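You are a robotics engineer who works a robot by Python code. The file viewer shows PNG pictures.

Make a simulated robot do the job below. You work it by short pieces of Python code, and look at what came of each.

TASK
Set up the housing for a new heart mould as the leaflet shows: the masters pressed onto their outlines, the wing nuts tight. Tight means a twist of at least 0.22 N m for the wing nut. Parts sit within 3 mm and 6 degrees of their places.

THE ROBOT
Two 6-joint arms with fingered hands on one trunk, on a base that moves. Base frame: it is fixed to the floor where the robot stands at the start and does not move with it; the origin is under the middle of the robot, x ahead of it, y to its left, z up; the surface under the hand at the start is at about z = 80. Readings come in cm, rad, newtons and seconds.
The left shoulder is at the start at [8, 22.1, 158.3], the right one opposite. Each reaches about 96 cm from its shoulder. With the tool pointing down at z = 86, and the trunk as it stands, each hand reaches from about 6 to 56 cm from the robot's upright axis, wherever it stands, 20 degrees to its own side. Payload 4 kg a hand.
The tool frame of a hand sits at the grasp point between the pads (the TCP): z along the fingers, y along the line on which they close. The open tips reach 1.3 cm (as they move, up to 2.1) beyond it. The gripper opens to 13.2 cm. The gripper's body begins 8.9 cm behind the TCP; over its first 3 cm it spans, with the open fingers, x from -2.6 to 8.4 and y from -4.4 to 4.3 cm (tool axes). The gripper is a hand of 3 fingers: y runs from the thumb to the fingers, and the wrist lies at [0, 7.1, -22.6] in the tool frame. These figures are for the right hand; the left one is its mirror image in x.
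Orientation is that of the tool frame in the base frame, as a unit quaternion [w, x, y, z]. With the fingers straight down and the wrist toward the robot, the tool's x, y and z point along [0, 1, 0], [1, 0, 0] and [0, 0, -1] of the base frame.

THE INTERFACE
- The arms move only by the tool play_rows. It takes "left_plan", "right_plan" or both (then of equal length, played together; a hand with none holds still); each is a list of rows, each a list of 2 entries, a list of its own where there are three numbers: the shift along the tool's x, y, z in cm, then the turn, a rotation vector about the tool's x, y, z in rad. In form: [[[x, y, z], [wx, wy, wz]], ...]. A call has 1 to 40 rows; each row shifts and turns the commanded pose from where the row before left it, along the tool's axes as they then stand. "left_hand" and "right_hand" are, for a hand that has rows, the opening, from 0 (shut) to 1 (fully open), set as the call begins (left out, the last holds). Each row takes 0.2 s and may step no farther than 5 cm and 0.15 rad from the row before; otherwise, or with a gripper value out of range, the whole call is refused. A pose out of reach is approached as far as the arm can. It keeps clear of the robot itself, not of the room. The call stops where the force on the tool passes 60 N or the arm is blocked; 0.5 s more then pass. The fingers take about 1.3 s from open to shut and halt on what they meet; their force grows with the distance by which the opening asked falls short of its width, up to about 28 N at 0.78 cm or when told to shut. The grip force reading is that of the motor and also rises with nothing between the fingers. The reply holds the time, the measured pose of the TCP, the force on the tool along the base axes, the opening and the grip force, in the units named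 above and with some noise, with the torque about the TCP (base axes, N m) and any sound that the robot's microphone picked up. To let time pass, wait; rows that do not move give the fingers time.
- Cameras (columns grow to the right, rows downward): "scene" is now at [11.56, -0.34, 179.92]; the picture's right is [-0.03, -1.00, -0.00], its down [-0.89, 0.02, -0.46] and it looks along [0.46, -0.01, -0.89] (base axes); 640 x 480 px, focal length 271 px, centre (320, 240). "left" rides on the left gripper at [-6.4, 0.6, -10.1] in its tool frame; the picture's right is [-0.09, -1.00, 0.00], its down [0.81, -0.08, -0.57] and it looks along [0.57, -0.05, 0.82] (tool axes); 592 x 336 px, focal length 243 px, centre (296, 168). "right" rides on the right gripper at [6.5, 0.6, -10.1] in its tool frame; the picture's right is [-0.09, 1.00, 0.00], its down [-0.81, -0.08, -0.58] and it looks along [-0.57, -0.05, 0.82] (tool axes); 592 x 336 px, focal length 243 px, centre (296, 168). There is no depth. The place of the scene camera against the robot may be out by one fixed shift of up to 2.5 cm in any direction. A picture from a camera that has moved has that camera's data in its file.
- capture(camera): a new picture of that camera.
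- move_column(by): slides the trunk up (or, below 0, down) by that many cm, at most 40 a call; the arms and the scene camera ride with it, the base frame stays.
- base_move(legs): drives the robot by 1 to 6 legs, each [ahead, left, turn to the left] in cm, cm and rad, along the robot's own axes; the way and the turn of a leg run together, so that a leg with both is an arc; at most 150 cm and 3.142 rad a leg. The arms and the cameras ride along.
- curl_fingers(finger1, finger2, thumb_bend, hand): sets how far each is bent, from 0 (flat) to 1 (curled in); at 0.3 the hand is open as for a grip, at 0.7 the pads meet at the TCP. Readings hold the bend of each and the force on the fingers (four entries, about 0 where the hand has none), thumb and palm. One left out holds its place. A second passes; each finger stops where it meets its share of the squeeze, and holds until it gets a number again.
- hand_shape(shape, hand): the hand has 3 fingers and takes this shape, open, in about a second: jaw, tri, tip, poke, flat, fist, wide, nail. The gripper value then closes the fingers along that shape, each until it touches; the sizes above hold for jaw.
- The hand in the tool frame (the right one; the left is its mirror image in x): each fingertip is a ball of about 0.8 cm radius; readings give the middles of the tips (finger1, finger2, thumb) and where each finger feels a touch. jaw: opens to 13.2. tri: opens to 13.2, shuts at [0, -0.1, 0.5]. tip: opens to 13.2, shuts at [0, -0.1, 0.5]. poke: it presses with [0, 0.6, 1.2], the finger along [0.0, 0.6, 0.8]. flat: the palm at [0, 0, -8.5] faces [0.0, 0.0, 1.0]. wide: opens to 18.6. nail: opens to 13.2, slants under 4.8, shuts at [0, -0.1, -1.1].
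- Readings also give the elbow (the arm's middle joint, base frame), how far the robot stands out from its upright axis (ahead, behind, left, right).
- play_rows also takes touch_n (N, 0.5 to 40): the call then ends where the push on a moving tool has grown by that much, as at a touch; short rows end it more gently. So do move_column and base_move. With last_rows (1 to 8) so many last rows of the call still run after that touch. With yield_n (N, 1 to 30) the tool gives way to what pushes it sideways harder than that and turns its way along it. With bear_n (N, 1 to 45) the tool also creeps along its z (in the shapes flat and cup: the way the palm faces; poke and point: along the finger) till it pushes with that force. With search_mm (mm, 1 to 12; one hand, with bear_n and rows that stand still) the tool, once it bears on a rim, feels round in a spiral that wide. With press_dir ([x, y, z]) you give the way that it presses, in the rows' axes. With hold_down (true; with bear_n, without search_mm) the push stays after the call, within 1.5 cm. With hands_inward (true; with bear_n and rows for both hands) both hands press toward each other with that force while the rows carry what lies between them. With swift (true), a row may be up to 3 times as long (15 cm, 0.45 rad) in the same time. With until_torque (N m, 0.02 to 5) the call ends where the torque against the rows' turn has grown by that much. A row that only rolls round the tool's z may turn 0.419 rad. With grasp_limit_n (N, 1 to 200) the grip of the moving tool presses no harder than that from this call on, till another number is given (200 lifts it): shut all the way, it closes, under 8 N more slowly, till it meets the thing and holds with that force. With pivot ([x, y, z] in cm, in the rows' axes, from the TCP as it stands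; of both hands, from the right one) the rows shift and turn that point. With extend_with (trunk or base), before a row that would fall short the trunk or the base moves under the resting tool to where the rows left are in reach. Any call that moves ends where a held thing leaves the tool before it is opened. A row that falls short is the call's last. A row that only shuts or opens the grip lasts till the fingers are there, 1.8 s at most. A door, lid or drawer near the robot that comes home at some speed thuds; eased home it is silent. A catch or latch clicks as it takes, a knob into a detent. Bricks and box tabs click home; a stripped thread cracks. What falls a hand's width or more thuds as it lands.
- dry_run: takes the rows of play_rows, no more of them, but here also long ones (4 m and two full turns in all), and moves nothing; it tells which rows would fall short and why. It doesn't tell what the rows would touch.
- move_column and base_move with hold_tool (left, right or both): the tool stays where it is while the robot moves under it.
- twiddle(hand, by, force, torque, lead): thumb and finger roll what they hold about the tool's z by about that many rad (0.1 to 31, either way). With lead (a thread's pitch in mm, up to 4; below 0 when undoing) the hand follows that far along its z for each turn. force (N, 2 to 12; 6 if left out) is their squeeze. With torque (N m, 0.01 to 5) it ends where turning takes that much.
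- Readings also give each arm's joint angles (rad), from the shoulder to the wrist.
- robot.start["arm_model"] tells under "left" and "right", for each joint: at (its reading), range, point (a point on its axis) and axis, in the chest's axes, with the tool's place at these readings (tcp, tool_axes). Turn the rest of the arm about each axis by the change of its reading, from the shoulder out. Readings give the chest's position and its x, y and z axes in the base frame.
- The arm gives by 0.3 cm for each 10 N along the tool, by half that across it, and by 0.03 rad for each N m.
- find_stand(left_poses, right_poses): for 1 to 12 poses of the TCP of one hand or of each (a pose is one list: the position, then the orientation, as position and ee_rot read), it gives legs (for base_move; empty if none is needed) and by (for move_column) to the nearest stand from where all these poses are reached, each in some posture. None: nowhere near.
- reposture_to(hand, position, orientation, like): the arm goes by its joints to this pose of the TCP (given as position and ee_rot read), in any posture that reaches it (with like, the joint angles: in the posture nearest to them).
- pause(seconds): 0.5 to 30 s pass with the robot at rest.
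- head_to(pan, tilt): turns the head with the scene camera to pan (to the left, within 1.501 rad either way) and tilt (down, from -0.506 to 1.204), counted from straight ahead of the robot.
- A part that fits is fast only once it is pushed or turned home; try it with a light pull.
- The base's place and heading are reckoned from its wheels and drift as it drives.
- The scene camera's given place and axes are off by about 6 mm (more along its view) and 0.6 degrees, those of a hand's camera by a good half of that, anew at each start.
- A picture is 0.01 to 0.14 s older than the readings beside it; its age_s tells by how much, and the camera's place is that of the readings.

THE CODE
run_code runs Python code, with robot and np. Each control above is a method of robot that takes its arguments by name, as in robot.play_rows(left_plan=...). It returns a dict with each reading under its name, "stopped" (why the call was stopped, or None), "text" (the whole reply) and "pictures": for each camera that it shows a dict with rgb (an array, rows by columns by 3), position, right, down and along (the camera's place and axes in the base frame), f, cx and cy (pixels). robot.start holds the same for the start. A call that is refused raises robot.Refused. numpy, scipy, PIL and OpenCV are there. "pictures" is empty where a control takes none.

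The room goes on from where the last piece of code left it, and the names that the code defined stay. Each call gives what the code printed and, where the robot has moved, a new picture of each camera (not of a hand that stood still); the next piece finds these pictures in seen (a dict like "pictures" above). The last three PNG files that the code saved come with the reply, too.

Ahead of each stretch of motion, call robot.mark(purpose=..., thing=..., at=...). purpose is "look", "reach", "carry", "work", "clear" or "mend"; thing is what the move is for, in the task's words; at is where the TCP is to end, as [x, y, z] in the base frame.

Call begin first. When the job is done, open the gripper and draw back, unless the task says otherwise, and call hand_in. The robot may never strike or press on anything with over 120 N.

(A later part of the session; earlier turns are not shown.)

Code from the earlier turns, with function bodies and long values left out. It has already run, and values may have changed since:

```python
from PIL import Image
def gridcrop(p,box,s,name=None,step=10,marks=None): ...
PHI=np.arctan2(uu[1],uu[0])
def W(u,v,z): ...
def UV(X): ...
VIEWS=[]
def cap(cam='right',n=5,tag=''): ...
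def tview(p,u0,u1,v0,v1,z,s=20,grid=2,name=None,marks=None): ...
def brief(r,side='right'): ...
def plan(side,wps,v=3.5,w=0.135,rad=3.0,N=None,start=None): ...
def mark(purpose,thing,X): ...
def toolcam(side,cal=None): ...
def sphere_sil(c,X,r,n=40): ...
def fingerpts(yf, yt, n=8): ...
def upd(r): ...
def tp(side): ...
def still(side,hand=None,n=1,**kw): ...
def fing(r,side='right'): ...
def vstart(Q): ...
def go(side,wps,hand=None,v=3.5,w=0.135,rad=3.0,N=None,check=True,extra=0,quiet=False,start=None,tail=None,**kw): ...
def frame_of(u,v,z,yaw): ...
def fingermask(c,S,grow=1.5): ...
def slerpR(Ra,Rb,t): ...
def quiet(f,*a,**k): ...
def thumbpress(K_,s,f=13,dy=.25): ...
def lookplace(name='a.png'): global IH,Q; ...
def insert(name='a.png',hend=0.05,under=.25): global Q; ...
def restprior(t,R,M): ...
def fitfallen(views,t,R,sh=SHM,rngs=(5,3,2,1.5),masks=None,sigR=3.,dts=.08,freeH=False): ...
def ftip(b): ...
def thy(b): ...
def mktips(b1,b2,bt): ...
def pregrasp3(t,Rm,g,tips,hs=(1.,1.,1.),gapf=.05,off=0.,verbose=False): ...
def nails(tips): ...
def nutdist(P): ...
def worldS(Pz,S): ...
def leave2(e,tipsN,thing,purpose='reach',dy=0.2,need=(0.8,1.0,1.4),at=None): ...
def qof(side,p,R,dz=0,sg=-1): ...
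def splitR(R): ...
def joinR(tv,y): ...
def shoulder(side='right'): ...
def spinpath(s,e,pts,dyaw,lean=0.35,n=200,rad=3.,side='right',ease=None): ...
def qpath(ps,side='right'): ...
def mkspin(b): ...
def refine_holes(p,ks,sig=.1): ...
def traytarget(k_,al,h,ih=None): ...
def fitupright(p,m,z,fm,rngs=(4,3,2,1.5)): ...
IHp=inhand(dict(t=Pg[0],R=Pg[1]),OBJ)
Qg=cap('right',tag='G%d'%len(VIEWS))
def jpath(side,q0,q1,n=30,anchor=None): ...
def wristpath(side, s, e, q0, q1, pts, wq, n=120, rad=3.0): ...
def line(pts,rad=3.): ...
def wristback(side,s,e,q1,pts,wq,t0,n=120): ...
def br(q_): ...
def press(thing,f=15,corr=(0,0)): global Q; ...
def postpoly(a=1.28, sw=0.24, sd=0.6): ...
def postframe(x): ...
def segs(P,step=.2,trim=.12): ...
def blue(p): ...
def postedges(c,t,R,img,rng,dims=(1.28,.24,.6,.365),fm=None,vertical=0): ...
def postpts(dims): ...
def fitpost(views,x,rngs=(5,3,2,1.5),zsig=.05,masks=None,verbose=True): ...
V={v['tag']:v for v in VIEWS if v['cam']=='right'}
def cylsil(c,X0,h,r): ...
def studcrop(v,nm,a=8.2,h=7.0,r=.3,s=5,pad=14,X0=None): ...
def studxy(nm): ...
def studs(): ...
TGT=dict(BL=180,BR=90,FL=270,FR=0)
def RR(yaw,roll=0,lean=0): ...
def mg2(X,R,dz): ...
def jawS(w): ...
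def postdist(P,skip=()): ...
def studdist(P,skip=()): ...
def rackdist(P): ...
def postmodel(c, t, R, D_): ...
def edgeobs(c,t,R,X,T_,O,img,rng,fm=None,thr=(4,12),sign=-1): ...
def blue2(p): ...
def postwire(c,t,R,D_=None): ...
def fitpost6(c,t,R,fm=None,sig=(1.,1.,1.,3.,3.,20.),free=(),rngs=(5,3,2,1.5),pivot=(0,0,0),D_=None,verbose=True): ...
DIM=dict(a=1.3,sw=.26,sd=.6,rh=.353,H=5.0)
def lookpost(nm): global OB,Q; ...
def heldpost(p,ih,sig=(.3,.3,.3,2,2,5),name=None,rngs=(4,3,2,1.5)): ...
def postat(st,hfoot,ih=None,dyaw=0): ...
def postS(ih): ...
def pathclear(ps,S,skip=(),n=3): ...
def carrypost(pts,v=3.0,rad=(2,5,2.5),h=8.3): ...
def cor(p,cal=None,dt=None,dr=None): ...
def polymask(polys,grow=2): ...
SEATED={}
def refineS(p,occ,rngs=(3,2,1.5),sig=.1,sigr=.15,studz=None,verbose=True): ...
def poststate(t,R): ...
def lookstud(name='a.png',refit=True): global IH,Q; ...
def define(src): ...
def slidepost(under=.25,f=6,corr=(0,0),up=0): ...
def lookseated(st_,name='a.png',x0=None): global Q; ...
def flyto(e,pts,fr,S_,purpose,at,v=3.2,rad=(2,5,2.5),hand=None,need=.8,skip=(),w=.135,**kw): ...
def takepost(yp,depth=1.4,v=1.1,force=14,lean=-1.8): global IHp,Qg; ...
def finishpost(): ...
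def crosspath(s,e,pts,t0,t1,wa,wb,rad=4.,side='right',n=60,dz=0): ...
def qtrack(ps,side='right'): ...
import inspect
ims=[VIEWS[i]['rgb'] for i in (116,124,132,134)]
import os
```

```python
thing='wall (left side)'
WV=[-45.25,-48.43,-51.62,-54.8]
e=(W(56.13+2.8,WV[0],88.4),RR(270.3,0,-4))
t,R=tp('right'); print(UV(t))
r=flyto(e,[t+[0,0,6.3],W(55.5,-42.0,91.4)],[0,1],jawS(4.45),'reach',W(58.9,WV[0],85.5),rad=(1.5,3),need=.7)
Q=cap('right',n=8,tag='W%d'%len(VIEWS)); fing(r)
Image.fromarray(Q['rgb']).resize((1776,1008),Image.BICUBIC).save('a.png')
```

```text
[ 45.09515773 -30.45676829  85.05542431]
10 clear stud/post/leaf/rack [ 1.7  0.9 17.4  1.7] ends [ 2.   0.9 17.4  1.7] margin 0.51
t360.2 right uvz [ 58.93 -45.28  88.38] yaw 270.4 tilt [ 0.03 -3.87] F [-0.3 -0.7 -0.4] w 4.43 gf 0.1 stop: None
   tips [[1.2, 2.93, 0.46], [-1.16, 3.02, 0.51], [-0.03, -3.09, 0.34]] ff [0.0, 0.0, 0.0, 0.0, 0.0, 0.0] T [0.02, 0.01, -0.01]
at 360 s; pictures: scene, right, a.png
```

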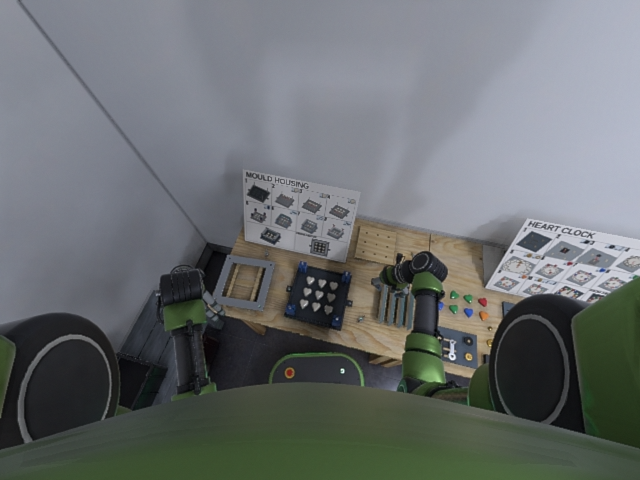

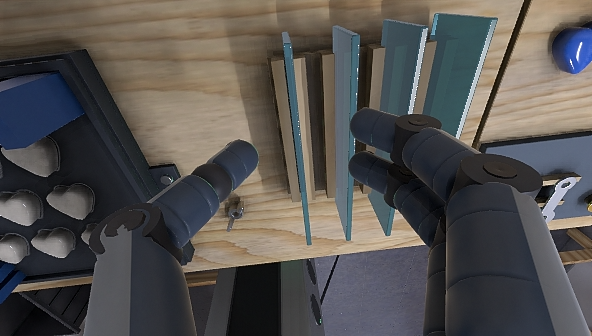

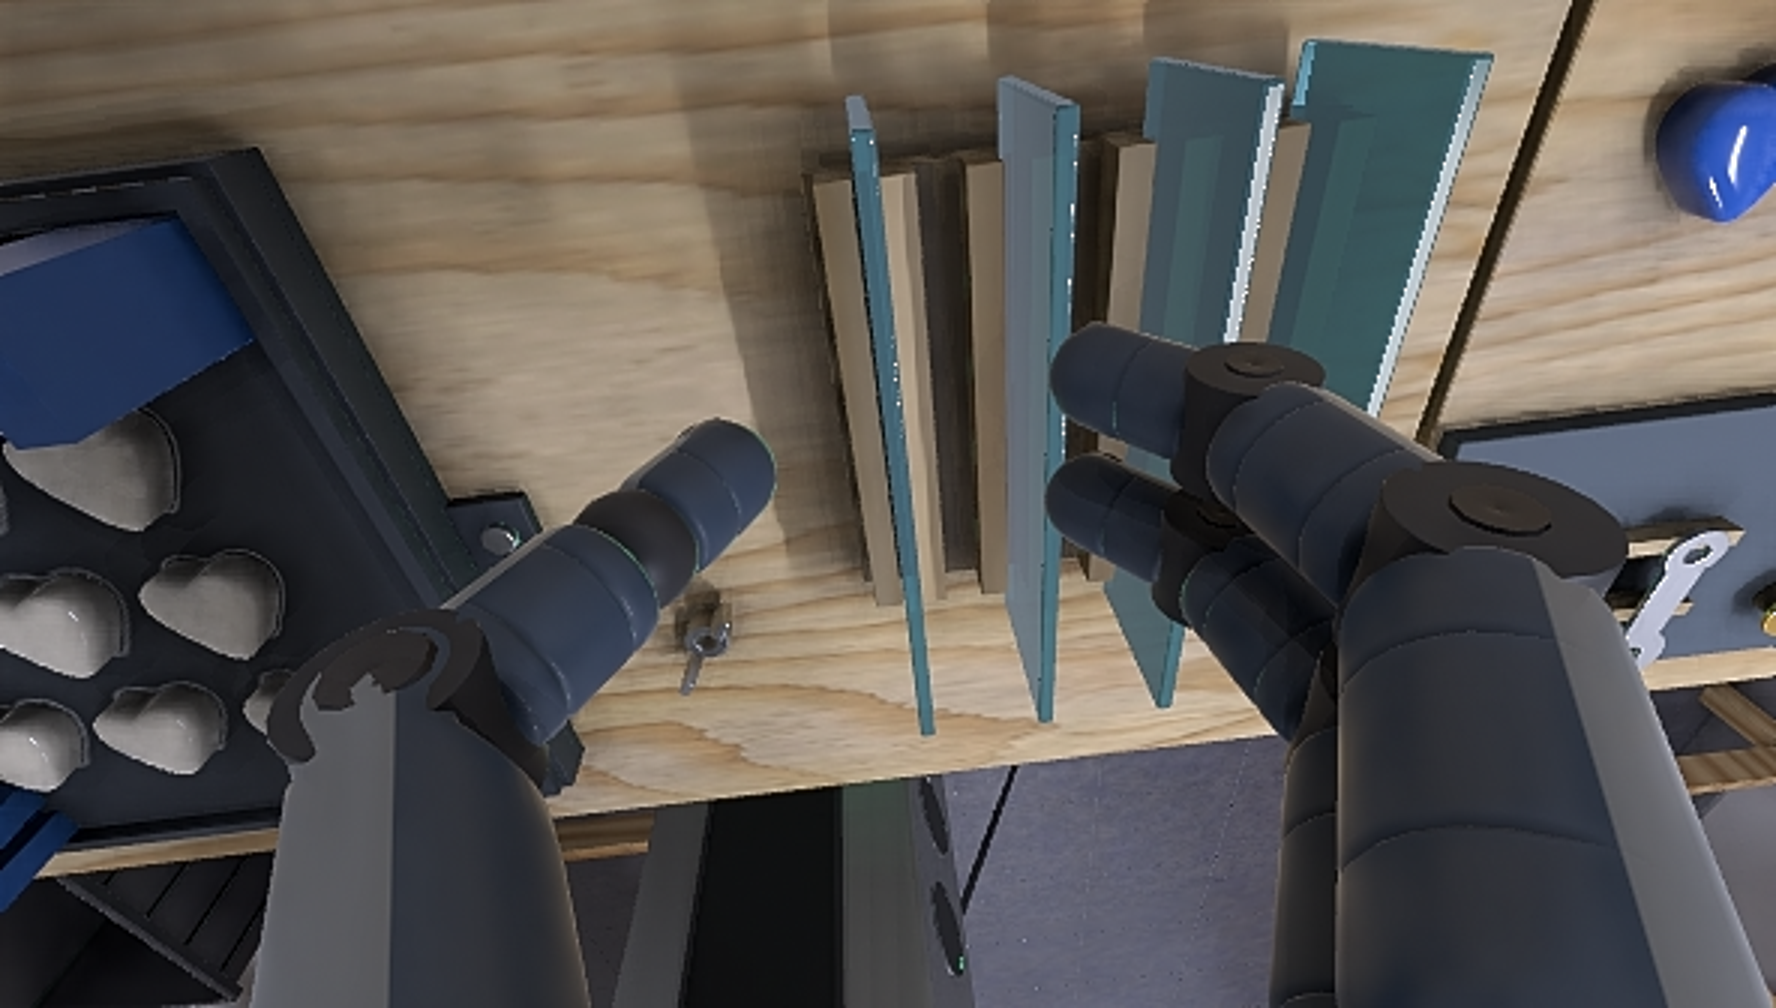

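```python
define('''
WD=dict(L=7.4,T=.2,H=5.0)
def boxedges(c,t,R,D_,step=.35,margin=.15,tops=False):
    L,T,H=D_['L'],D_['T'],D_['H']; cam=R.T@(c['position']-t); lo=np.array([-L,-T,-H]); hi=np.array([L,T,0.]); I=np.eye(3); out=[]
    vis={(k,s_):(cam[k]-hi[k]>0 if s_>0 else cam[k]-lo[k]<0) for k in range(3) for s_ in (1,-1)}
    for k in range(3):
        a,b=[j for j in range(3) if j!=k]
        for sa in (1,-1):
            for sb in (1,-1):
                if vis[a,sa]==vis[b,sb]: continue
                ts=np.array([.5]) if k==1 else np.linspace(margin/(hi[k]-lo[k]),1-margin/(hi[k]-lo[k]),int((hi[k]-lo[k])/step))
                if k==1: ts=np.array([.35,.5,.65])
                F=np.zeros((len(ts),3)); F[:,k]=ts; F[:,a]=sa>0; F[:,b]=sb>0
                O=I[b]*sb if vis[a,sa] else I[a]*sa
                out.append(np.c_[F,np.tile(I[k],(len(ts),1)),np.tile(O,(len(ts),1))])
    o=np.vstack(out); return o[:,:3],o[:,3:6],o[:,6:9]
def boxpts(F,D_): return np.array([-D_['L'],-D_['T'],-D_['H']])+F*[2*D_['L'],2*D_['T'],D_['H']]
def coledge(rgb,pts,n,rng,prior=None,off=1.6):
    ch=[rgb[...,i].astype(np.float32) for i in range(3)]; t=np.arange(-rng,rng+.01,.1); tg=np.c_[-n[:,1],n[:,0]]
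    S=pts[:,None]+n[:,None]*t[None,:,None]
    G=np.stack([sum(samp(im,S-n[:,None]*.5+tg[:,None]*e)-samp(im,S+n[:,None]*.5+tg[:,None]*e) for e in (-.6,0,.6))/3 for im in ch],-1)
    dv=np.stack([samp(im,pts-n*off)-samp(im,pts+n*off) for im in ch],-1) if prior is None else np.tile(np.array(prior,float),(len(pts),1))
    dv=dv/np.maximum(np.linalg.norm(dv,axis=1),1e-6)[:,None]; g=(G*dv[:,None]).sum(-1)
    k=(g*np.exp(-.5*(t/(rng*1.2))**2)).argmax(1); gk=g[np.arange(len(k)),k]; w=np.clip(g-.7*gk[:,None],0,None)*(np.abs(t[None]-t[k][:,None])<1.0)
    return (w*t).sum(1)/np.maximum(w.sum(1),1e-9),gk
def wallobs(c,t,R,D_,rng,fm=None,prior=None):
    F,T_,O=boxedges(c,t,R,D_); Xw=t+boxpts(F,D_)@R.T; uv=proj(c,Xw); tg=proj(c,Xw+T_@R.T*.05)-uv; tg/=np.linalg.norm(tg,axis=1)[:,None]; n=np.c_[tg[:,1],-tg[:,0]]
    ctr=proj(c,t+np.array([0,0,-D_['H']/2])@R.T); n*=np.sign((n*(uv-ctr)).sum(1))[:,None]
    tt_,gs=coledge(c['rgb'],uv,n,rng,prior); e=uv+n*tt_[:,None]
    w=np.clip((gs-5)/15,0,1)*((uv[:,0]>4)&(uv[:,0]<588)&(uv[:,1]>3)&(uv[:,1]<332))
    if fm is not None: w=w*((samp(fm,e)+samp(fm,e-n)+samp(fm,e+n))<.2)
    return F,n,e,w
def fitwall(c,t,R,fm=None,sig=(.5,.5,.1,3,.1,3),free=(),rngs=(4,2.5,1.5,1.2),pivot=(0,0,0),verbose=True,D_=None):
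    D0=dict(D_ or WD); x=np.zeros(6+len(free)); pv=np.array(pivot,float); sg=np.r_[sig[:3],np.radians(sig[3:])]
    def P_(y): R1=R@Rot.from_rotvec(y[3:6]).as_matrix(); return t+R@(y[:3]+pv)-R1@pv,R1
    def D1(y): return {**D0,**{k_:D0[k_]+y[6+i] for i,k_ in enumerate(free)}}
    for rng in rngs:
        F,n,e,w=wallobs(c,*P_(x),D1(x),rng,fm,prior=(-1,.4,.6) if rng>2 else None)
        def f(y):
            t2,R2=P_(y); rr=((proj(c,t2+boxpts(F,D1(y))@R2.T)-e)*n).sum(1)*w*.6; return np.r_[np.sign(rr)*.3*np.sqrt(np.log1p((rr/.3)**2)),y[:6]/sg*.3]
        o=least_squares(f,x,diff_step=1e-4,x_scale=.1); x=o.x
    if verbose: print('wall fit: shift',x[:3].round(2),'rot',np.degrees(x[3:6]).round(2),{k_:round(D1(x)[k_],3) for k_ in free},'rms %.2f n %d'%(np.sqrt((o.fun[:-6]**2).sum()/((w*.6)**2).sum()),(w>0).sum()))
    return P_(x)
def wallwire(c,t,R,D_=None):
    D_=D_ or WD; F=np.array([(0,0,1),(1,0,1),(1,1,1),(0,1,1),(0,0,1),(0,0,0),(1,0,0),(1,0,1),(1,1,1),(1,1,0),(1,0,0),(1,1,0),(0,1,0),(0,1,1),(0,1,0),(0,0,0)],float)
    return [proj(c,t+boxpts(F,D_)@R.T)]
''')
Q['dt']=W(-.13,0,-.1); c=cor(Q); fm=fingermask(toolcam('right'),fingerpts(3.0,3.09,12),2)
WO=[]; occ=fm.copy()
for i,v_ in enumerate(WV):
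    o=fitwall(c,*frame_of(56.13,v_,85.6,np.radians(.3)),fm=occ,free=('L','T'),sig=(.5,.5,.05,3,.1,3),pivot=(0,0,-5)); WO.append(o); print(UV(o[0]).round(2)); occ=np.maximum(occ,polymask([wallwire(c,*o)[0]],1))
gridcrop(Q,(260,0,420,260),5,'a.png',step=20,marks=sum([wallwire(c,*o) for o in WO],[]));
```

```text
wall fit: shift [-0.04  0.18 -0.  ] rot [ 0.79 -0.    0.85] {'L': np.float64(7.324), 'T': np.float64(0.204)} rms 0.32 n 116
[ 56.09 -45.14  85.6 ]
wall fit: shift [-0.05 -0.04 -0.01] rot [-1.61  0.03  0.77] {'L': np.float64(7.351), 'T': np.float64(0.18)} rms 0.32 n 105
[ 56.08 -48.33  85.59]
wall fit: shift [ 0.06  0.07 -0.01] rot [-0.53  0.01  0.82] {'L': np.float64(7.341), 'T': np.float64(0.173)} rms 0.23 n 57
[ 56.19 -51.5   85.59]
wall fit: shift [-0.    0.02 -0.  ] rot [-0.63  0.02  0.63] {'L': np.float64(7.459), 'T': np.float64(0.112)} rms 0.23 n 38
[ 56.13 -54.72  85.6 ]
at 360 s; pictures: a.png
```

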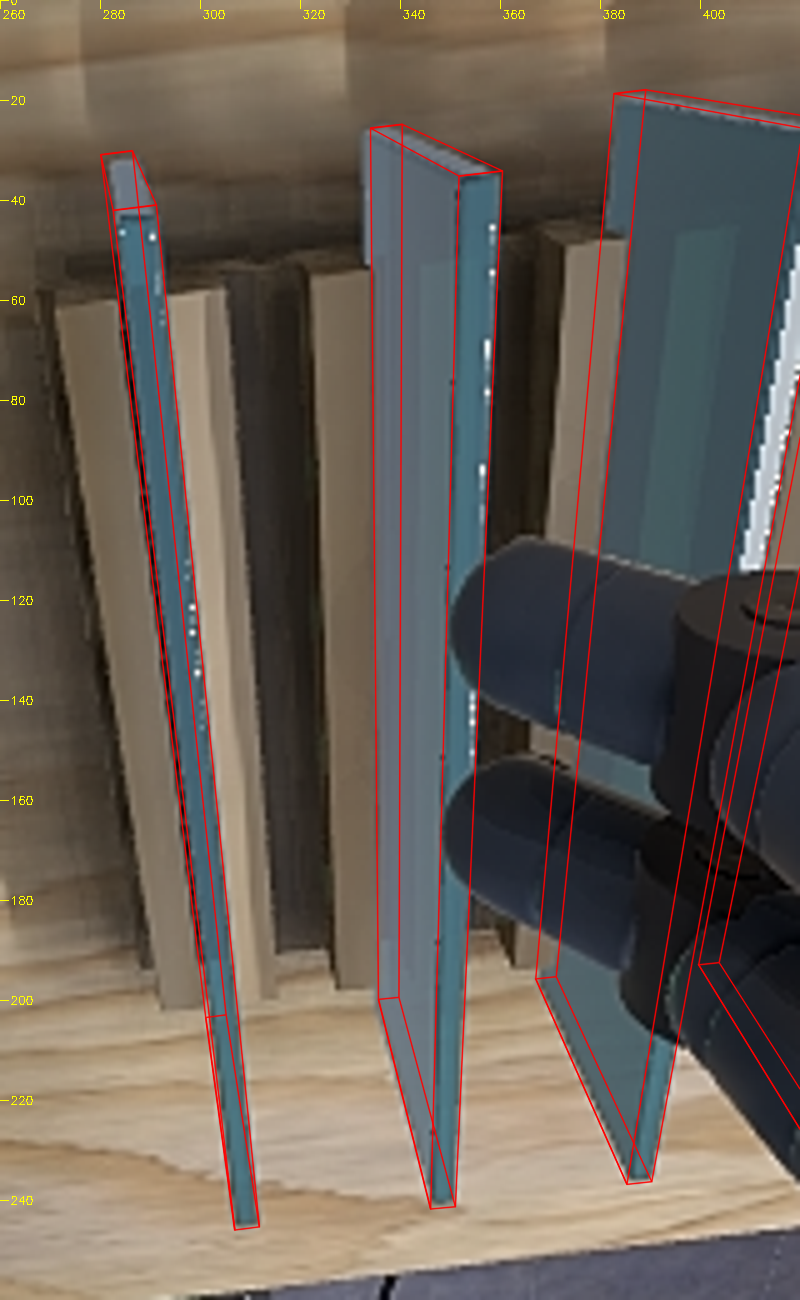

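```python
define('''
def boxdist(P,t,R,D_=None):
    D_=D_ or WD; q=(P[:,:3]-t)@R; q[:,2]+=D_['H']/2; return (np.linalg.norm(np.maximum(np.abs(q)-[D_['L'],D_['T'],D_['H']/2],0),axis=1)-P[:,3])
''')
W0=frame_of(56.11,-45.14,85.6,np.radians(1.1)); W1=frame_of(56.11,-48.33,85.6,np.radians(1.1))
for w_ in (.2,.7,.9,1.1):
  for off in (0,.1):
    out=[]
    for dz in (.1,0,-.1,-.2):
        P=(W(58.9,-45.14+.05+off,85.6+dz),RR(271.1,0,-4)); S=fingerpts(w_/2+.75,w_/2+.85,20); Pw=np.c_[P[0]+S[:,:3]@P[1].T,S[:,3]]
        out.append((round(boxdist(Pw,*W1).min(),2),round(boxdist(Pw[:160],*W0).min(),2),round(boxdist(Pw[160:],*W0).min(),2)))
    print(w_,off,[tuple(map(float,o)) for o in out])
c0=toolcam('right'); S=fingerpts([2.93,3.02],3.09,4)
gridcrop(Q,(160,90,460,240),5,'a.png',step=20,marks=[sphere_sil(c0,s_[:3],s_[3],24) for s_ in S if s_[2]>-2]);
```

```text
0.2 0 [(0.26, -0.11, -0.08), (0.18, -0.11, -0.08), (0.1, -0.11, -0.08), (0.03, -0.11, -0.08)]
0.2 0.1 [(0.32, -0.21, 0.02), (0.24, -0.21, 0.02), (0.17, -0.21, 0.02), (0.09, -0.21, 0.02)]
0.7 0 [(0.19, 0.14, 0.17), (0.12, 0.14, 0.17), (0.04, 0.14, 0.17), (-0.03, 0.14, 0.17)]
0.7 0.1 [(0.26, 0.04, 0.27), (0.18, 0.04, 0.27), (0.11, 0.04, 0.27), (0.03, 0.04, 0.27)]
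0.9 0 [(0.16, 0.24, 0.27), (0.08, 0.24, 0.27), (0.01, 0.24, 0.27), (-0.07, 0.24, 0.27)]
0.9 0.1 [(0.22, 0.14, 0.37), (0.15, 0.14, 0.37), (0.08, 0.14, 0.37), (0.0, 0.14, 0.37)]
1.1 0 [(0.12, 0.34, 0.37), (0.05, 0.34, 0.37), (-0.02, 0.34, 0.37), (-0.1, 0.34, 0.37)]
1.1 0.1 [(0.19, 0.24, 0.47), (0.12, 0.24, 0.47), (0.04, 0.24, 0.47), (-0.03, 0.24, 0.47)]
at 360 s; pictures: a.png
```

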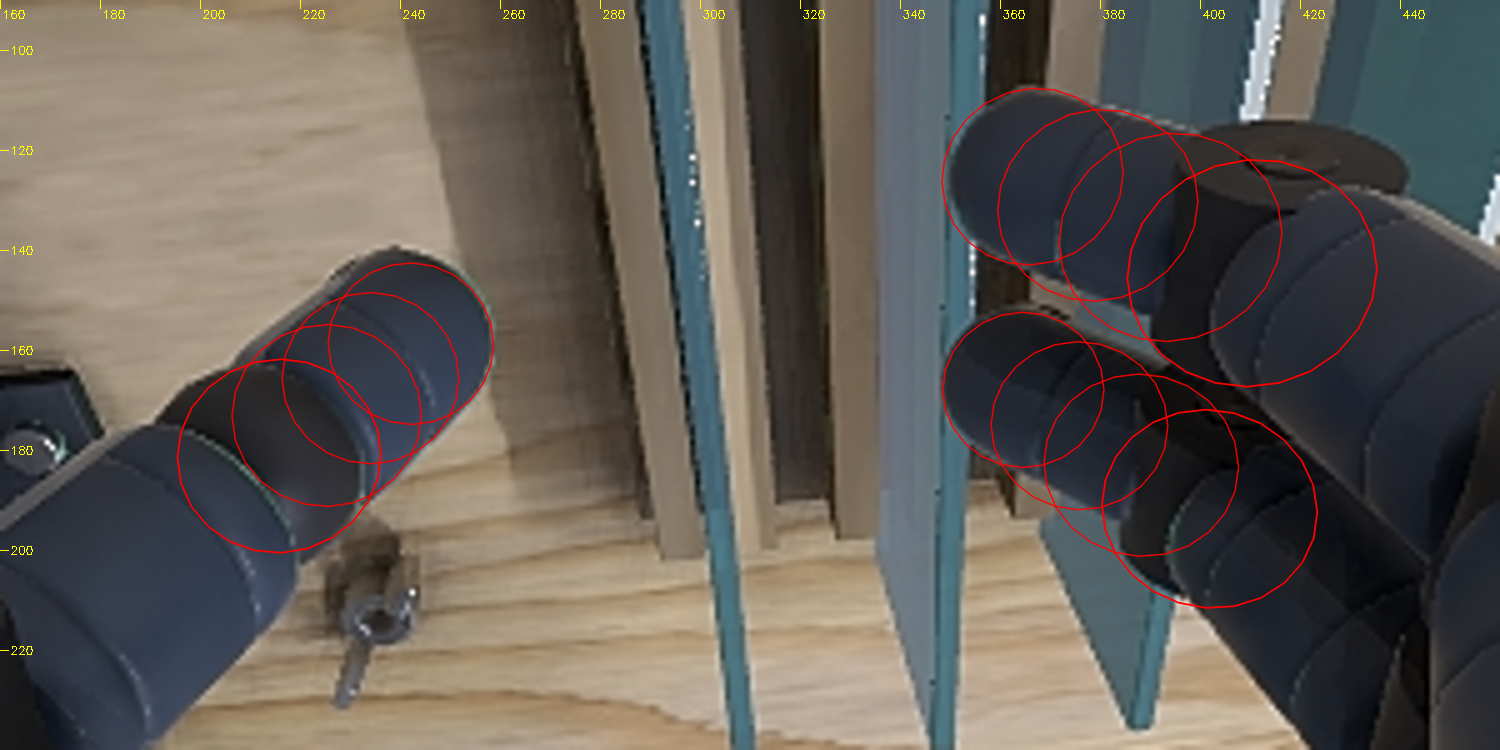

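```python
define('''
def takewall(OW,yaw,xo=2.8,off=.05,dz=.03,force=18,w0=.068):
    global IHp,Qg,PG
    R=RR(yaw,0,-4); ax=RT(yaw); p=OW[0]+ax[:,0]*xo-ax[:,1]*(off+.03)+[0,0,dz]; s=vstart(Q); PG=(p,R)
    ps=[(p*[1,1,0]*.6+s[0]*[.4,.4,1]-[0,0,.2],slerpR(s[1],R,.6))]+[(p+[0,0,h],R) for h in np.linspace(s[0][2]-p[2]-.6,0,6)]
    r=upd(robot.play_rows(right_plan=torows(*s,ps),right_hand=w0,touch_n=3,grasp_limit_n=force)); brief(r); fing(r)
    IHp=inhand(dict(t=p,R=R),OW); Qg=cap('right',n=6,tag='G%d'%len(VIEWS)); return r
def heldwall(p,ih,sig=(.3,.3,.3,4,3,3),name=None,rngs=(4,2.5,1.5,1.2),free=(),yf=(.95,1.0),box=(240,0,360,290),sc=4):
    c=dict(toolcam('right')); c['rgb']=p['rgb']; fm=fingermask(c,fingerpts(*yf,12),1.5)
    o=fitwall(c,*ih,fm=fm,sig=sig,rngs=rngs,free=free,pivot=ih[1].T@(np.array([0,0,.45])-ih[0]))
    cs=o[0]+boxpts(np.array([(0,.5,1),(1,.5,1),(0,.5,0),(1,.5,0)]),WD)@o[1].T; print('   corners in tool (top, top, foot, foot)',cs.round(2).tolist())
    if name: Image.fromarray(np.hstack([gridcrop(p,box,sc,None,step=20),gridcrop(p,box,sc,None,step=20,marks=wallwire(c,*o))])).save(name)
    return o
''')
RACK={i:frame_of(56.11,v_,85.6,np.radians(1.1)) for i,v_ in enumerate([-45.14,-48.33,-51.52,-54.71])}
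r=takewall(RACK[0],271.1)
IH=heldwall(Qg,IHp,sig=(.3,.3,.2,.5,.3,.5),name='a.png',yf=(1.25,1.3))
```

```text
t362.2 right uvz [ 59.07 -45.09  85.78] yaw 271.0 tilt [ 0.1  -3.89] F [-0.6 -0.4  0.6] w 0.87 gf 0.1 stop: None
   tips [[1.24, 1.22, 0.52], [-1.17, 1.31, 0.48], [-0.03, -1.43, 0.37]] ff [0.1, 0.0, 0.0, 0.0, 0.0, 0.1] T [0.0, -0.06, 0.0]
wall fit: shift [-0.14  0.02 -0.11] rot [ 0.75 -0.15  0.2 ] {} rms 0.33 n 116
   corners in tool (top, top, foot, foot) [[-10.34, 0.09, 0.18], [4.46, 0.04, 0.14], [-10.33, -0.33, 5.16], [4.47, -0.38, 5.12]]
at 363 s; pictures: scene, right, a.png
```

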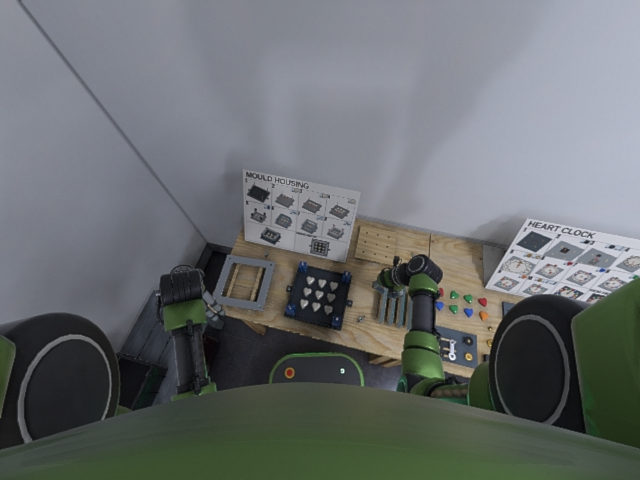

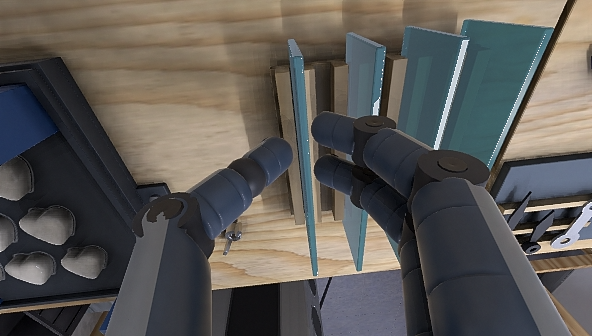

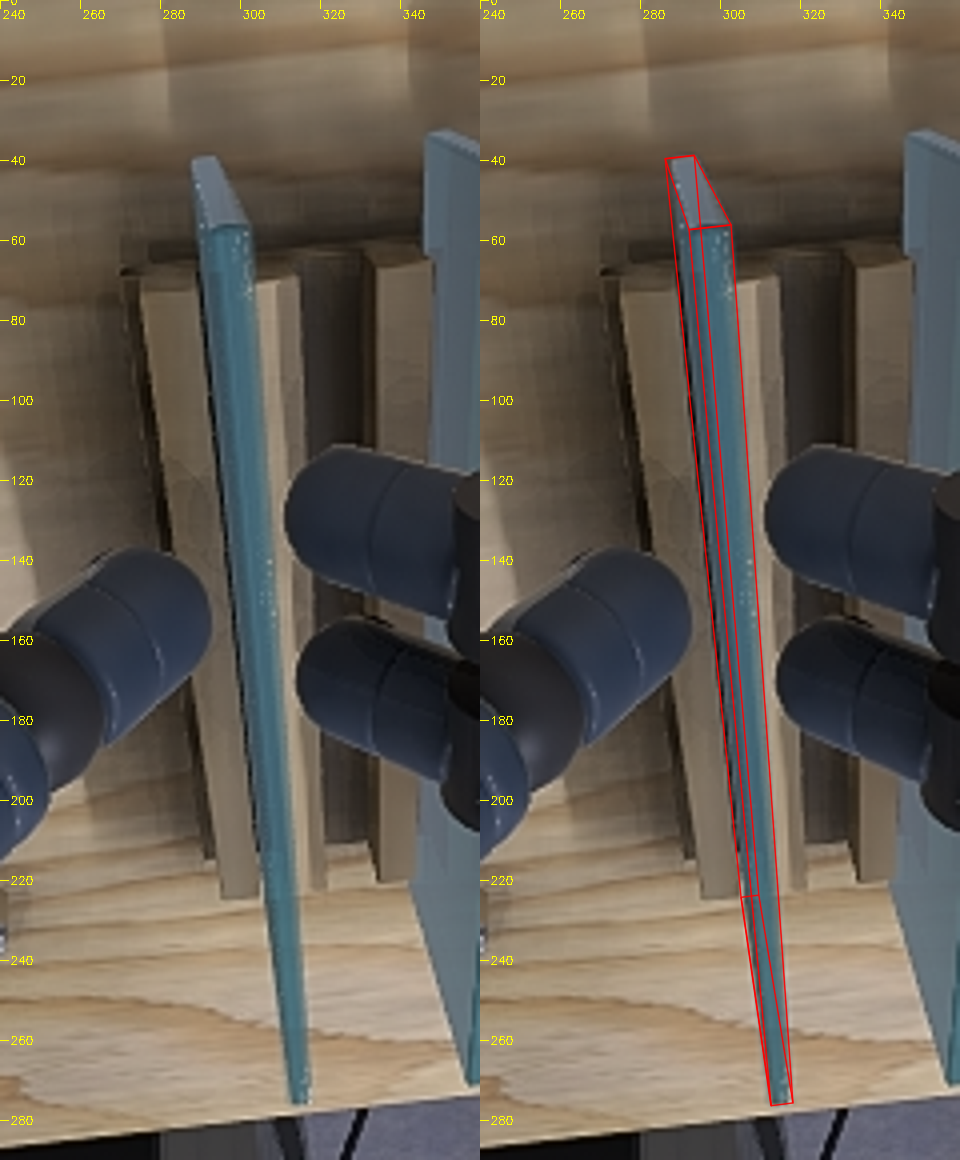

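```python
r=upd(robot.play_rows(right_plan=[[[0,0,.17],[0,0,0]]],touch_n=3)); brief(r); fing(r)
r=still('right',hand=0.0); fing(r)
Qg=cap('right',n=6,tag='G%d'%len(VIEWS))
IH=heldwall(Qg,(IH[0]-[0,0,.17],IH[1]),sig=(.3,.3,.2,.5,.3,.5),name='a.png')
```

```text
t363.5 right uvz [ 59.14 -45.06  85.59] yaw 271.0 tilt [ 0.2  -3.94] F [-0.4 -0.2  0. ] w 0.88 gf 0.0 stop: None
   tips [[1.24, 1.22, 0.52], [-1.12, 1.24, 0.53], [-0.03, -1.43, 0.37]] ff [0.0, 0.0, 0.0, 0.1, 0.0, 0.0] T [0.0, -0.03, 0.01]
t364.5 right uvz [ 59.12 -45.07  85.58] yaw 271.0 tilt [ 0.19 -3.95] F [ 0.9 -0.9 -0.1] w 0.01 gf 17.9 stop: None
   > left_mean force: [0.17, 0.06, 0.33]
   > right_mean force: [0.02, -0.1, -0.06]
   > right_touch: [[1.22, 0.31, 0.44], [-1.18, 0.35, 0.4], [0.02, -0.14, 0.41]]
   tips [[1.21, 0.78, 0.45], [-1.2, 0.86, 0.47], [0.08, -0.73, 0.4]] ff [7.9, 7.9, 0.0, 0.0, 15.7, 0.0] T [-0.04, 0.01, 0.03]
wall fit: shift [-0.04  0.   -0.16] rot [ 0.12 -0.25  0.07] {} rms 0.26 n 102
   corners in tool (top, top, foot, foot) [[-10.39, 0.08, 0.21], [4.41, 0.02, 0.1], [-10.35, -0.35, 5.19], [4.45, -0.41, 5.08]]
at 364 s; pictures: scene, right, a.png
```

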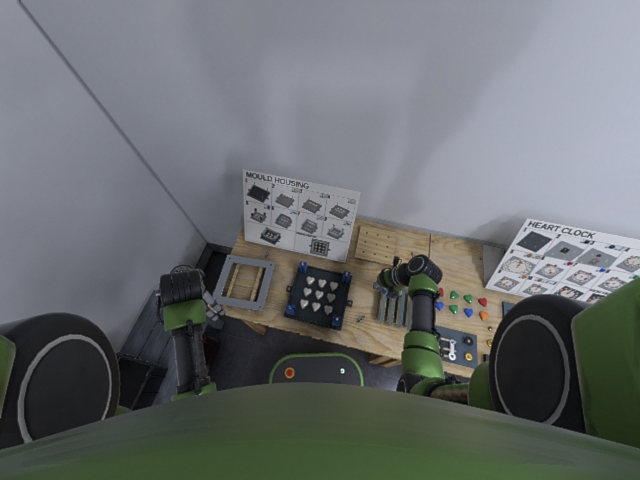

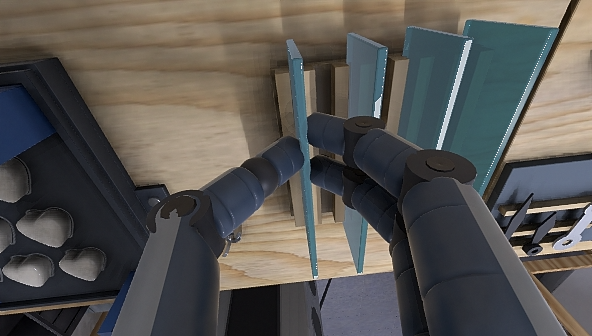

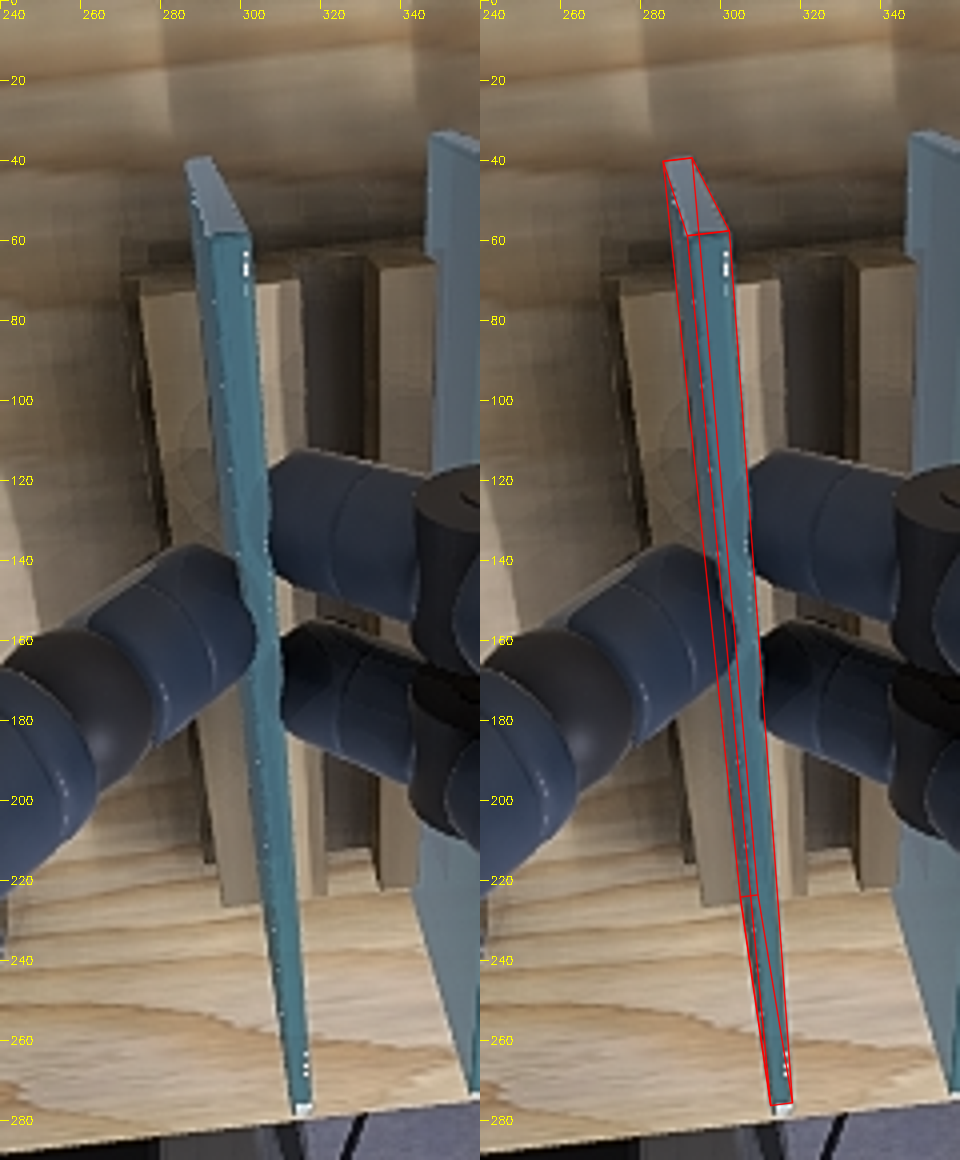

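```python
define('''
SIDES={'L':('FL','BL'),'R':('FR','BR'),'F':('FL','FR'),'B':('BL','BR')}
def slotpt(k,other,depth=.7):
    t,R=SEATED[k]; dv=SEATED[other][0]-t; ax=max((R[:,0],R[:,1]),key=lambda a:a@dv); p=t+ax*depth; p[2]=ZP+5; return p
def wallframe(sd,h,tilt=0,dx=0,dyn=0,dyf=0):
    far,near=SIDES[sd]; a=slotpt(far,near,1.); b=slotpt(near,far,1.); x=(b-a)/np.linalg.norm(b-a); y=np.cross([0,0,1.],x); m=(slotpt(far,near)+slotpt(near,far))/2
    a=m-x*WD['L']+y*dyf; b=m+x*WD['L']+y*dyn; x=(b-a)/np.linalg.norm(b-a); y=np.cross([0,0,1.],x)
    R=np.c_[x,y,[0,0,1.]]@Rot.from_rotvec([0,np.radians(tilt),0]).as_matrix(); cn=b+x*dx+[0,0,h]
    return cn-R@np.array([WD['L'],0,-WD['H']]),R
def wallat(sd,*a,**k): return toolfor(wallframe(sd,*a,**k),IH)
def wallS(ih):
    F=np.array([(x,.5,z) for x in np.linspace(0,1,25) for z in (0,.5,1)]); return np.c_[ih[0]+boxpts(F,WD)@ih[1].T,np.full(len(F),.2)]
def wallstate(t,R,ih=None):
    ih=ih or IH; t0,R0=wallframe(sd,0); o=t+R@ih[0]; Ro=R@ih[1]; cs=o+boxpts(np.array([(1,.5,0),(0,.5,0),(1,.5,1),(0,.5,1)]),WD)@Ro.T; ref=t0+boxpts(np.array([(1,.5,0),(0,.5,0),(1,.5,0),(0,.5,0)]),WD)@R0.T
    q=((cs-ref)@R0).round(2); return 'near foot %s far foot %s near top %s far top %s'%tuple(q)
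''')
sd='L'
IH=heldwall(Qg,(IH[0]-[0.02,0,.18],IH[1]),sig=(.3,.3,.03,.5,.3,.5),rngs=(2,1.5,1.2))
s=tp('right'); e=wallat(sd,2.9,3); print(UV(e[0]), np.linalg.norm(slotpt('FL','BL')-slotpt('BL','FL')))
wps=[(s[0]+[0,0,2.8],s[1]),(s[0]+[0,0,9.6]+W(-.5,3,0),slerpR(s[1],e[1],.2)),(e[0]+W(0,-5,0.3),e[1]),e]
s0,ps,rows=plan('right',wps,v=3.0,rad=[1,4,1],start=s)
print(len(ps),pathclear([s]+ps,np.vstack([jawS(.1),wallS(IH)])),[round(float(qof('right',*p_,sg=-1)[1]),2) for p_ in ps]); print([UV(p_[0]).round(1).tolist() for p_ in ps])
```

```text
wall fit: shift [ 0.04 -0.    0.03] rot [-0.13  0.32 -0.  ] {} rms 0.29 n 101
   corners in tool (top, top, foot, foot) [[-10.36, 0.09, -0.06], [4.44, 0.02, -0.08], [-10.36, -0.33, 4.92], [4.44, -0.4, 4.9]]
[ 56.0657452  -13.77738501  94.72755093] 14.950862805738586
15 [ 0.6  2.7 11.2 -0.8] [0.55, 0.49, 0.45, 0.44, 0.46, 0.51, 0.55, 0.59, 0.63, 0.66, 0.69, 0.72, 0.72, 0.69, 0.68]
[[59.1, -45.1, 87.0], [59.0, -44.5, 89.7], [58.8, -43.3, 92.2], [58.6, -41.5, 94.3], [58.3, -38.9, 95.1], [58.0, -36.1, 95.1], [57.7, -33.3, 95.1], [57.4, -30.5, 95.1], [57.0, -27.7, 95.1], [56.7, -24.9, 95.1], [56.4, -22.2, 95.0], [56.1, -19.4, 95.0], [56.1, -16.6, 94.9], [56.1, -14.6, 94.8], [56.1, -13.8, 94.7]]
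at 364 s; pictures: none, as the robot has not moved
```

```python
define('''
def lookwall(name='a.png',refit=True,sig=(.3,.3,.15,4,3,2),rngs=(5,3,1.5,1.2),posts=True):
    global Q,IH,PO
    Q=cap('right',n=8,tag='W%d'%len(VIEWS))
    if refit: IH=heldwall(Q,IH,sig=sig,rngs=rngs)
    c0=toolcam('right'); occ=np.maximum(fingermask(c0,fingerpts(.85,.8,12),3).astype(np.float32),polymask([np.vstack(wallwire(c0,*IH))],2))
    for k_,ob in PLACED.items():
        c=cor(Q); P=ob[0]+boxpts(np.array([(x,y,z) for x in np.linspace(0,1,16) for y in (0,1) for z in (0,1)]),WD)@ob[1].T; P=P[(P-c['position'])@c['along']>1.5]
        if len(P)>3: occ=np.maximum(occ,polymask([cv2.convexHull(proj(c,P).astype(np.float32))[:,0]],3))
    refineS(Q,occ,use=()); c=cor(Q); mk=wallwire(c0,*IH); PO={}
    for k_ in SIDES[sd]:
        fm2=np.maximum(occ,polymask([cylsil(c,W(*studxy(k_),ZP+5),2.15,.36)],2)); PO[k_]=fitpost6(c,*SEATED[k_],fm=fm2,sig=(.15,.15,.02,.05,.05,3),rngs=(3,2,1.5)); mk=mk+postwire(c,*PO[k_])[:1]
        if posts: SEATED[k_]=PO[k_]
    print(wallstate(c['t'],c['R']))
    out=[]
    for k_ in SIDES[sd][::-1]:
        px=proj(c,SEATED[k_][0]).astype(int); y0=int(np.clip(px[1]-(30 if k_==SIDES[sd][1] else 45),0,336-90)); bx=(px[0]-40,y0,px[0]+40,y0+90); out.append(np.vstack([gridcrop(Q,bx,7,None,step=20),gridcrop(Q,bx,7,None,step=20,marks=mk)]))
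    Image.fromarray(np.hstack(out)).save(name)
''')
PLACED={}
mark('carry',thing,wallat(sd,-5)[0])
r=go('right',wps,v=3.0,rad=[1,4,1],start=s); fing(r)
lookwall(posts=False)
```

```text
t368.6 right uvz [ 55.88 -13.76  94.7 ] yaw 271.7 tilt [-3.36 -5.05] F [ 0.8 -0.  -0.9] w 0.05 gf 18.5 stop: None
   > right_touch: [[1.18, 0.27, 0.45], [-1.22, 0.24, 0.39], [-0.02, -0.06, 0.33]]
   tips [[1.21, 0.78, 0.45], [-1.2, 0.86, 0.47], [0.08, -0.73, 0.4]] ff [8.3, 8.2, 0.0, 0.0, 16.6, 0.0] T [0.0, 0.02, 0.01]
wall fit: shift [-0.    0.    0.06] rot [ 0.01 -0.94 -0.06] {} rms 0.32 n 104
   corners in tool (top, top, foot, foot) [[-10.37, 0.06, 0.05], [4.42, 0.03, -0.21], [-10.29, -0.35, 5.04], [4.51, -0.39, 4.77]]
view fit: masters 155 studs 0 all 161 rms 0.20 dt [-0.12 -0.04 -0.16] dr [ 0.03  0.01 -0.07]
post fit: shift [ 0.03 -0.08  0.  ] rot [-0.   0.  -0.3] {} rms 0.07 n 22
post fit: shift [-0.01  0.02  0.  ] rot [ 0.  -0.   0.4] {} rms 0.14 n 29
near foot [-0.26 -0.03  2.8 ] far foot [-0.25 -0.03  3.45] near top [-0.04 -0.02  7.8 ] far top [-0.03 -0.01  8.45]
at 369 s; pictures: scene, right, a.png
```

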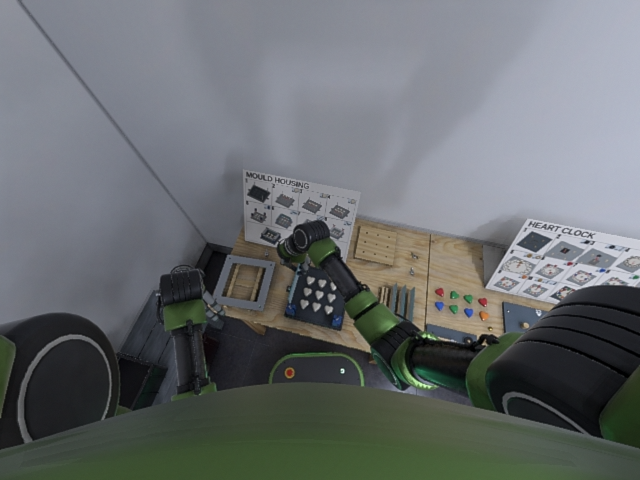

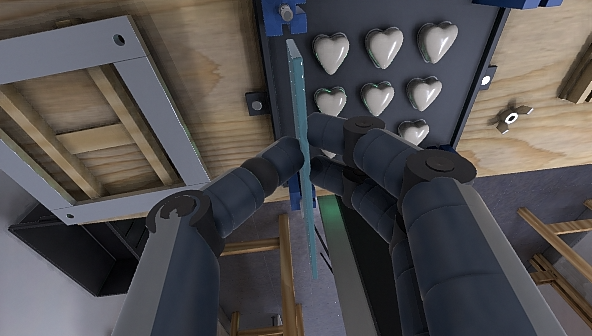

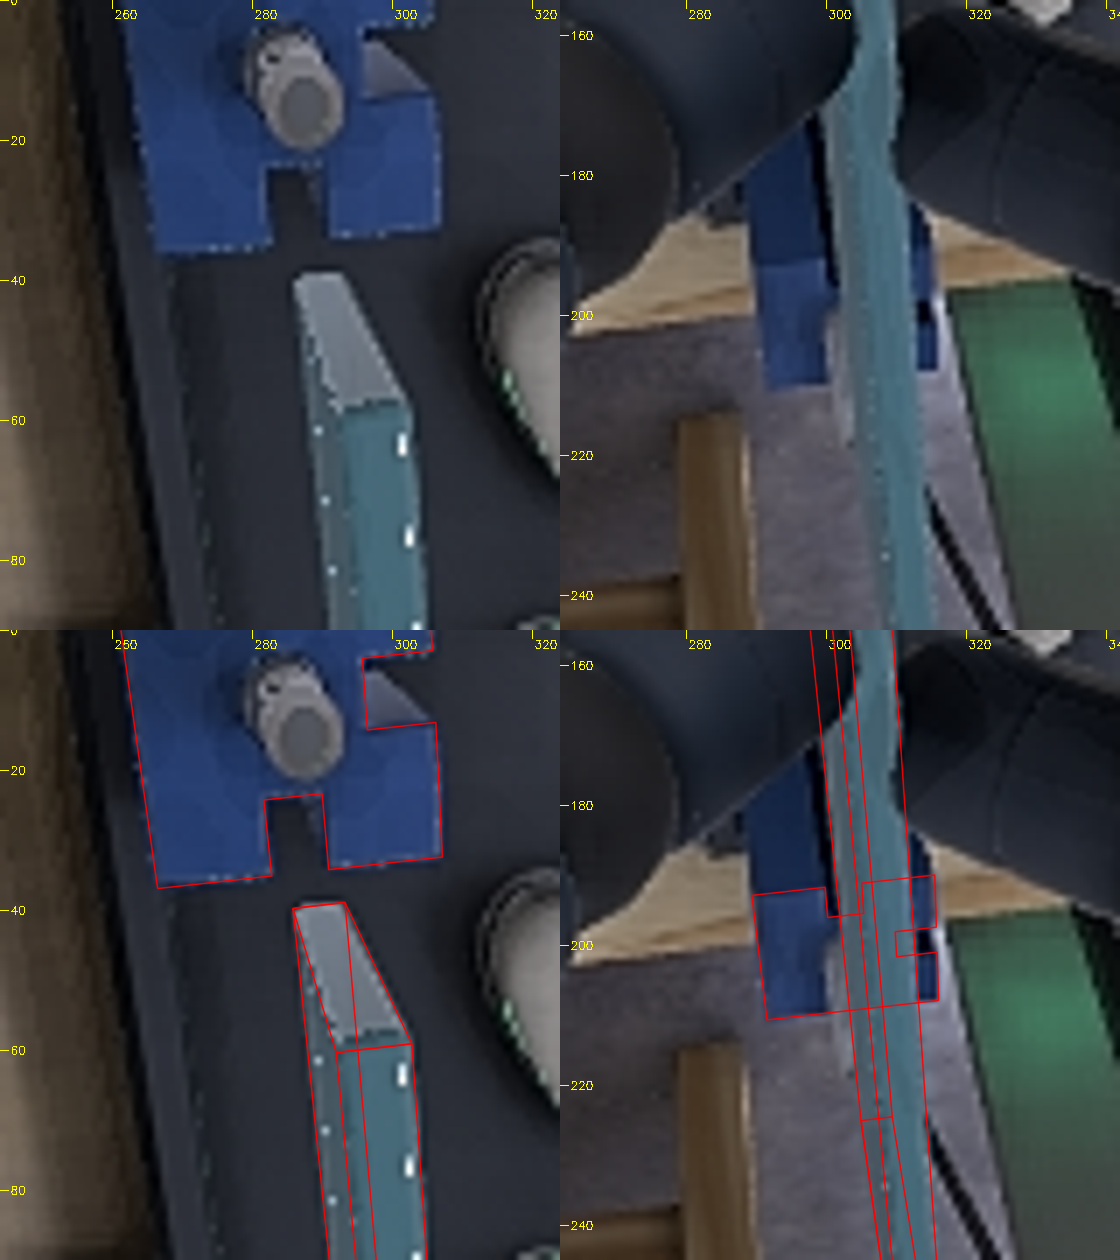

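```python
src=inspect.getsource(boxedges).replace("if vis[a,sa]==vis[b,sb]: continue","if vis[a,sa]==vis[b,sb] and not (k==1 and vis[a,sa] and sb>0): continue")
define(src)
IH=heldwall(Q,IH,sig=(.3,.3,.15,4,3,2),rngs=(2,2,1.5,1.2),name='b.png'); c=cor(Q); print(wallstate(c['t'],c['R']))
s=vstart(Q); e=wallat(sd,.35,3,dx=-.2)
r=go('right',[e],v=.7,w=.05,rad=0,start=s,touch_n=3); fing(r)
lookwall(posts=True,rngs=(2,1.5,1.2))
```

```text
wall fit: shift [ 0.01  0.   -0.  ] rot [0.   0.22 0.02] {} rms 0.33 n 107
   corners in tool (top, top, foot, foot) [[-10.36, 0.07, 0.02], [4.44, 0.03, -0.19], [-10.29, -0.35, 5.0], [4.51, -0.39, 4.79]]
near foot [-0.27 -0.03  2.78] far foot [-0.25 -0.03  3.49] near top [-0.03 -0.01  7.78] far top [-0.01 -0.01  8.48]
t370.1 right uvz [ 56.03 -13.73  92.26] yaw 271.7 tilt [-3.19 -5.08] F [-0.   0.2 -0.8] w 0.04 gf 17.8 stop: None
   > right_touch: [[1.15, 0.28, 0.34], [-1.21, 0.28, 0.34], [-0.06, -0.1, 0.41]]
   tips [[1.21, 0.78, 0.45], [-1.2, 0.86, 0.47], [0.08, -0.73, 0.4]] ff [8.2, 8.3, 0.1, 0.1, 16.5, 0.1] T [-0.01, -0.04, -0.01]
wall fit: shift [-0.    0.01 -0.01] rot [-0.02 -0.06 -0.08] {} rms 0.31 n 107
   corners in tool (top, top, foot, foot) [[-10.36, 0.05, 0.03], [4.44, 0.03, -0.19], [-10.29, -0.37, 5.02], [4.51, -0.39, 4.8]]
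view fit: masters 163 studs 0 all 174 rms 0.18 dt [-0.22 -0.19 -0.05] dr [-0.03  0.06 -0.04]
post fit: shift [ 0.05 -0.06  0.  ] rot [-0.  -0.  -0.5] {} rms 0.11 n 32
post fit: shift [0.03 0.03 0.  ] rot [ 0.  -0.   0.2] {} rms 0.12 n 30
near foot [-0.17 -0.12  0.46] far foot [-0.16 -0.09  1.11] near top [ 0.05 -0.09  5.45] far top [ 0.06 -0.07  6.11]
at 370 s; pictures: scene, right, b.png, a.png
```

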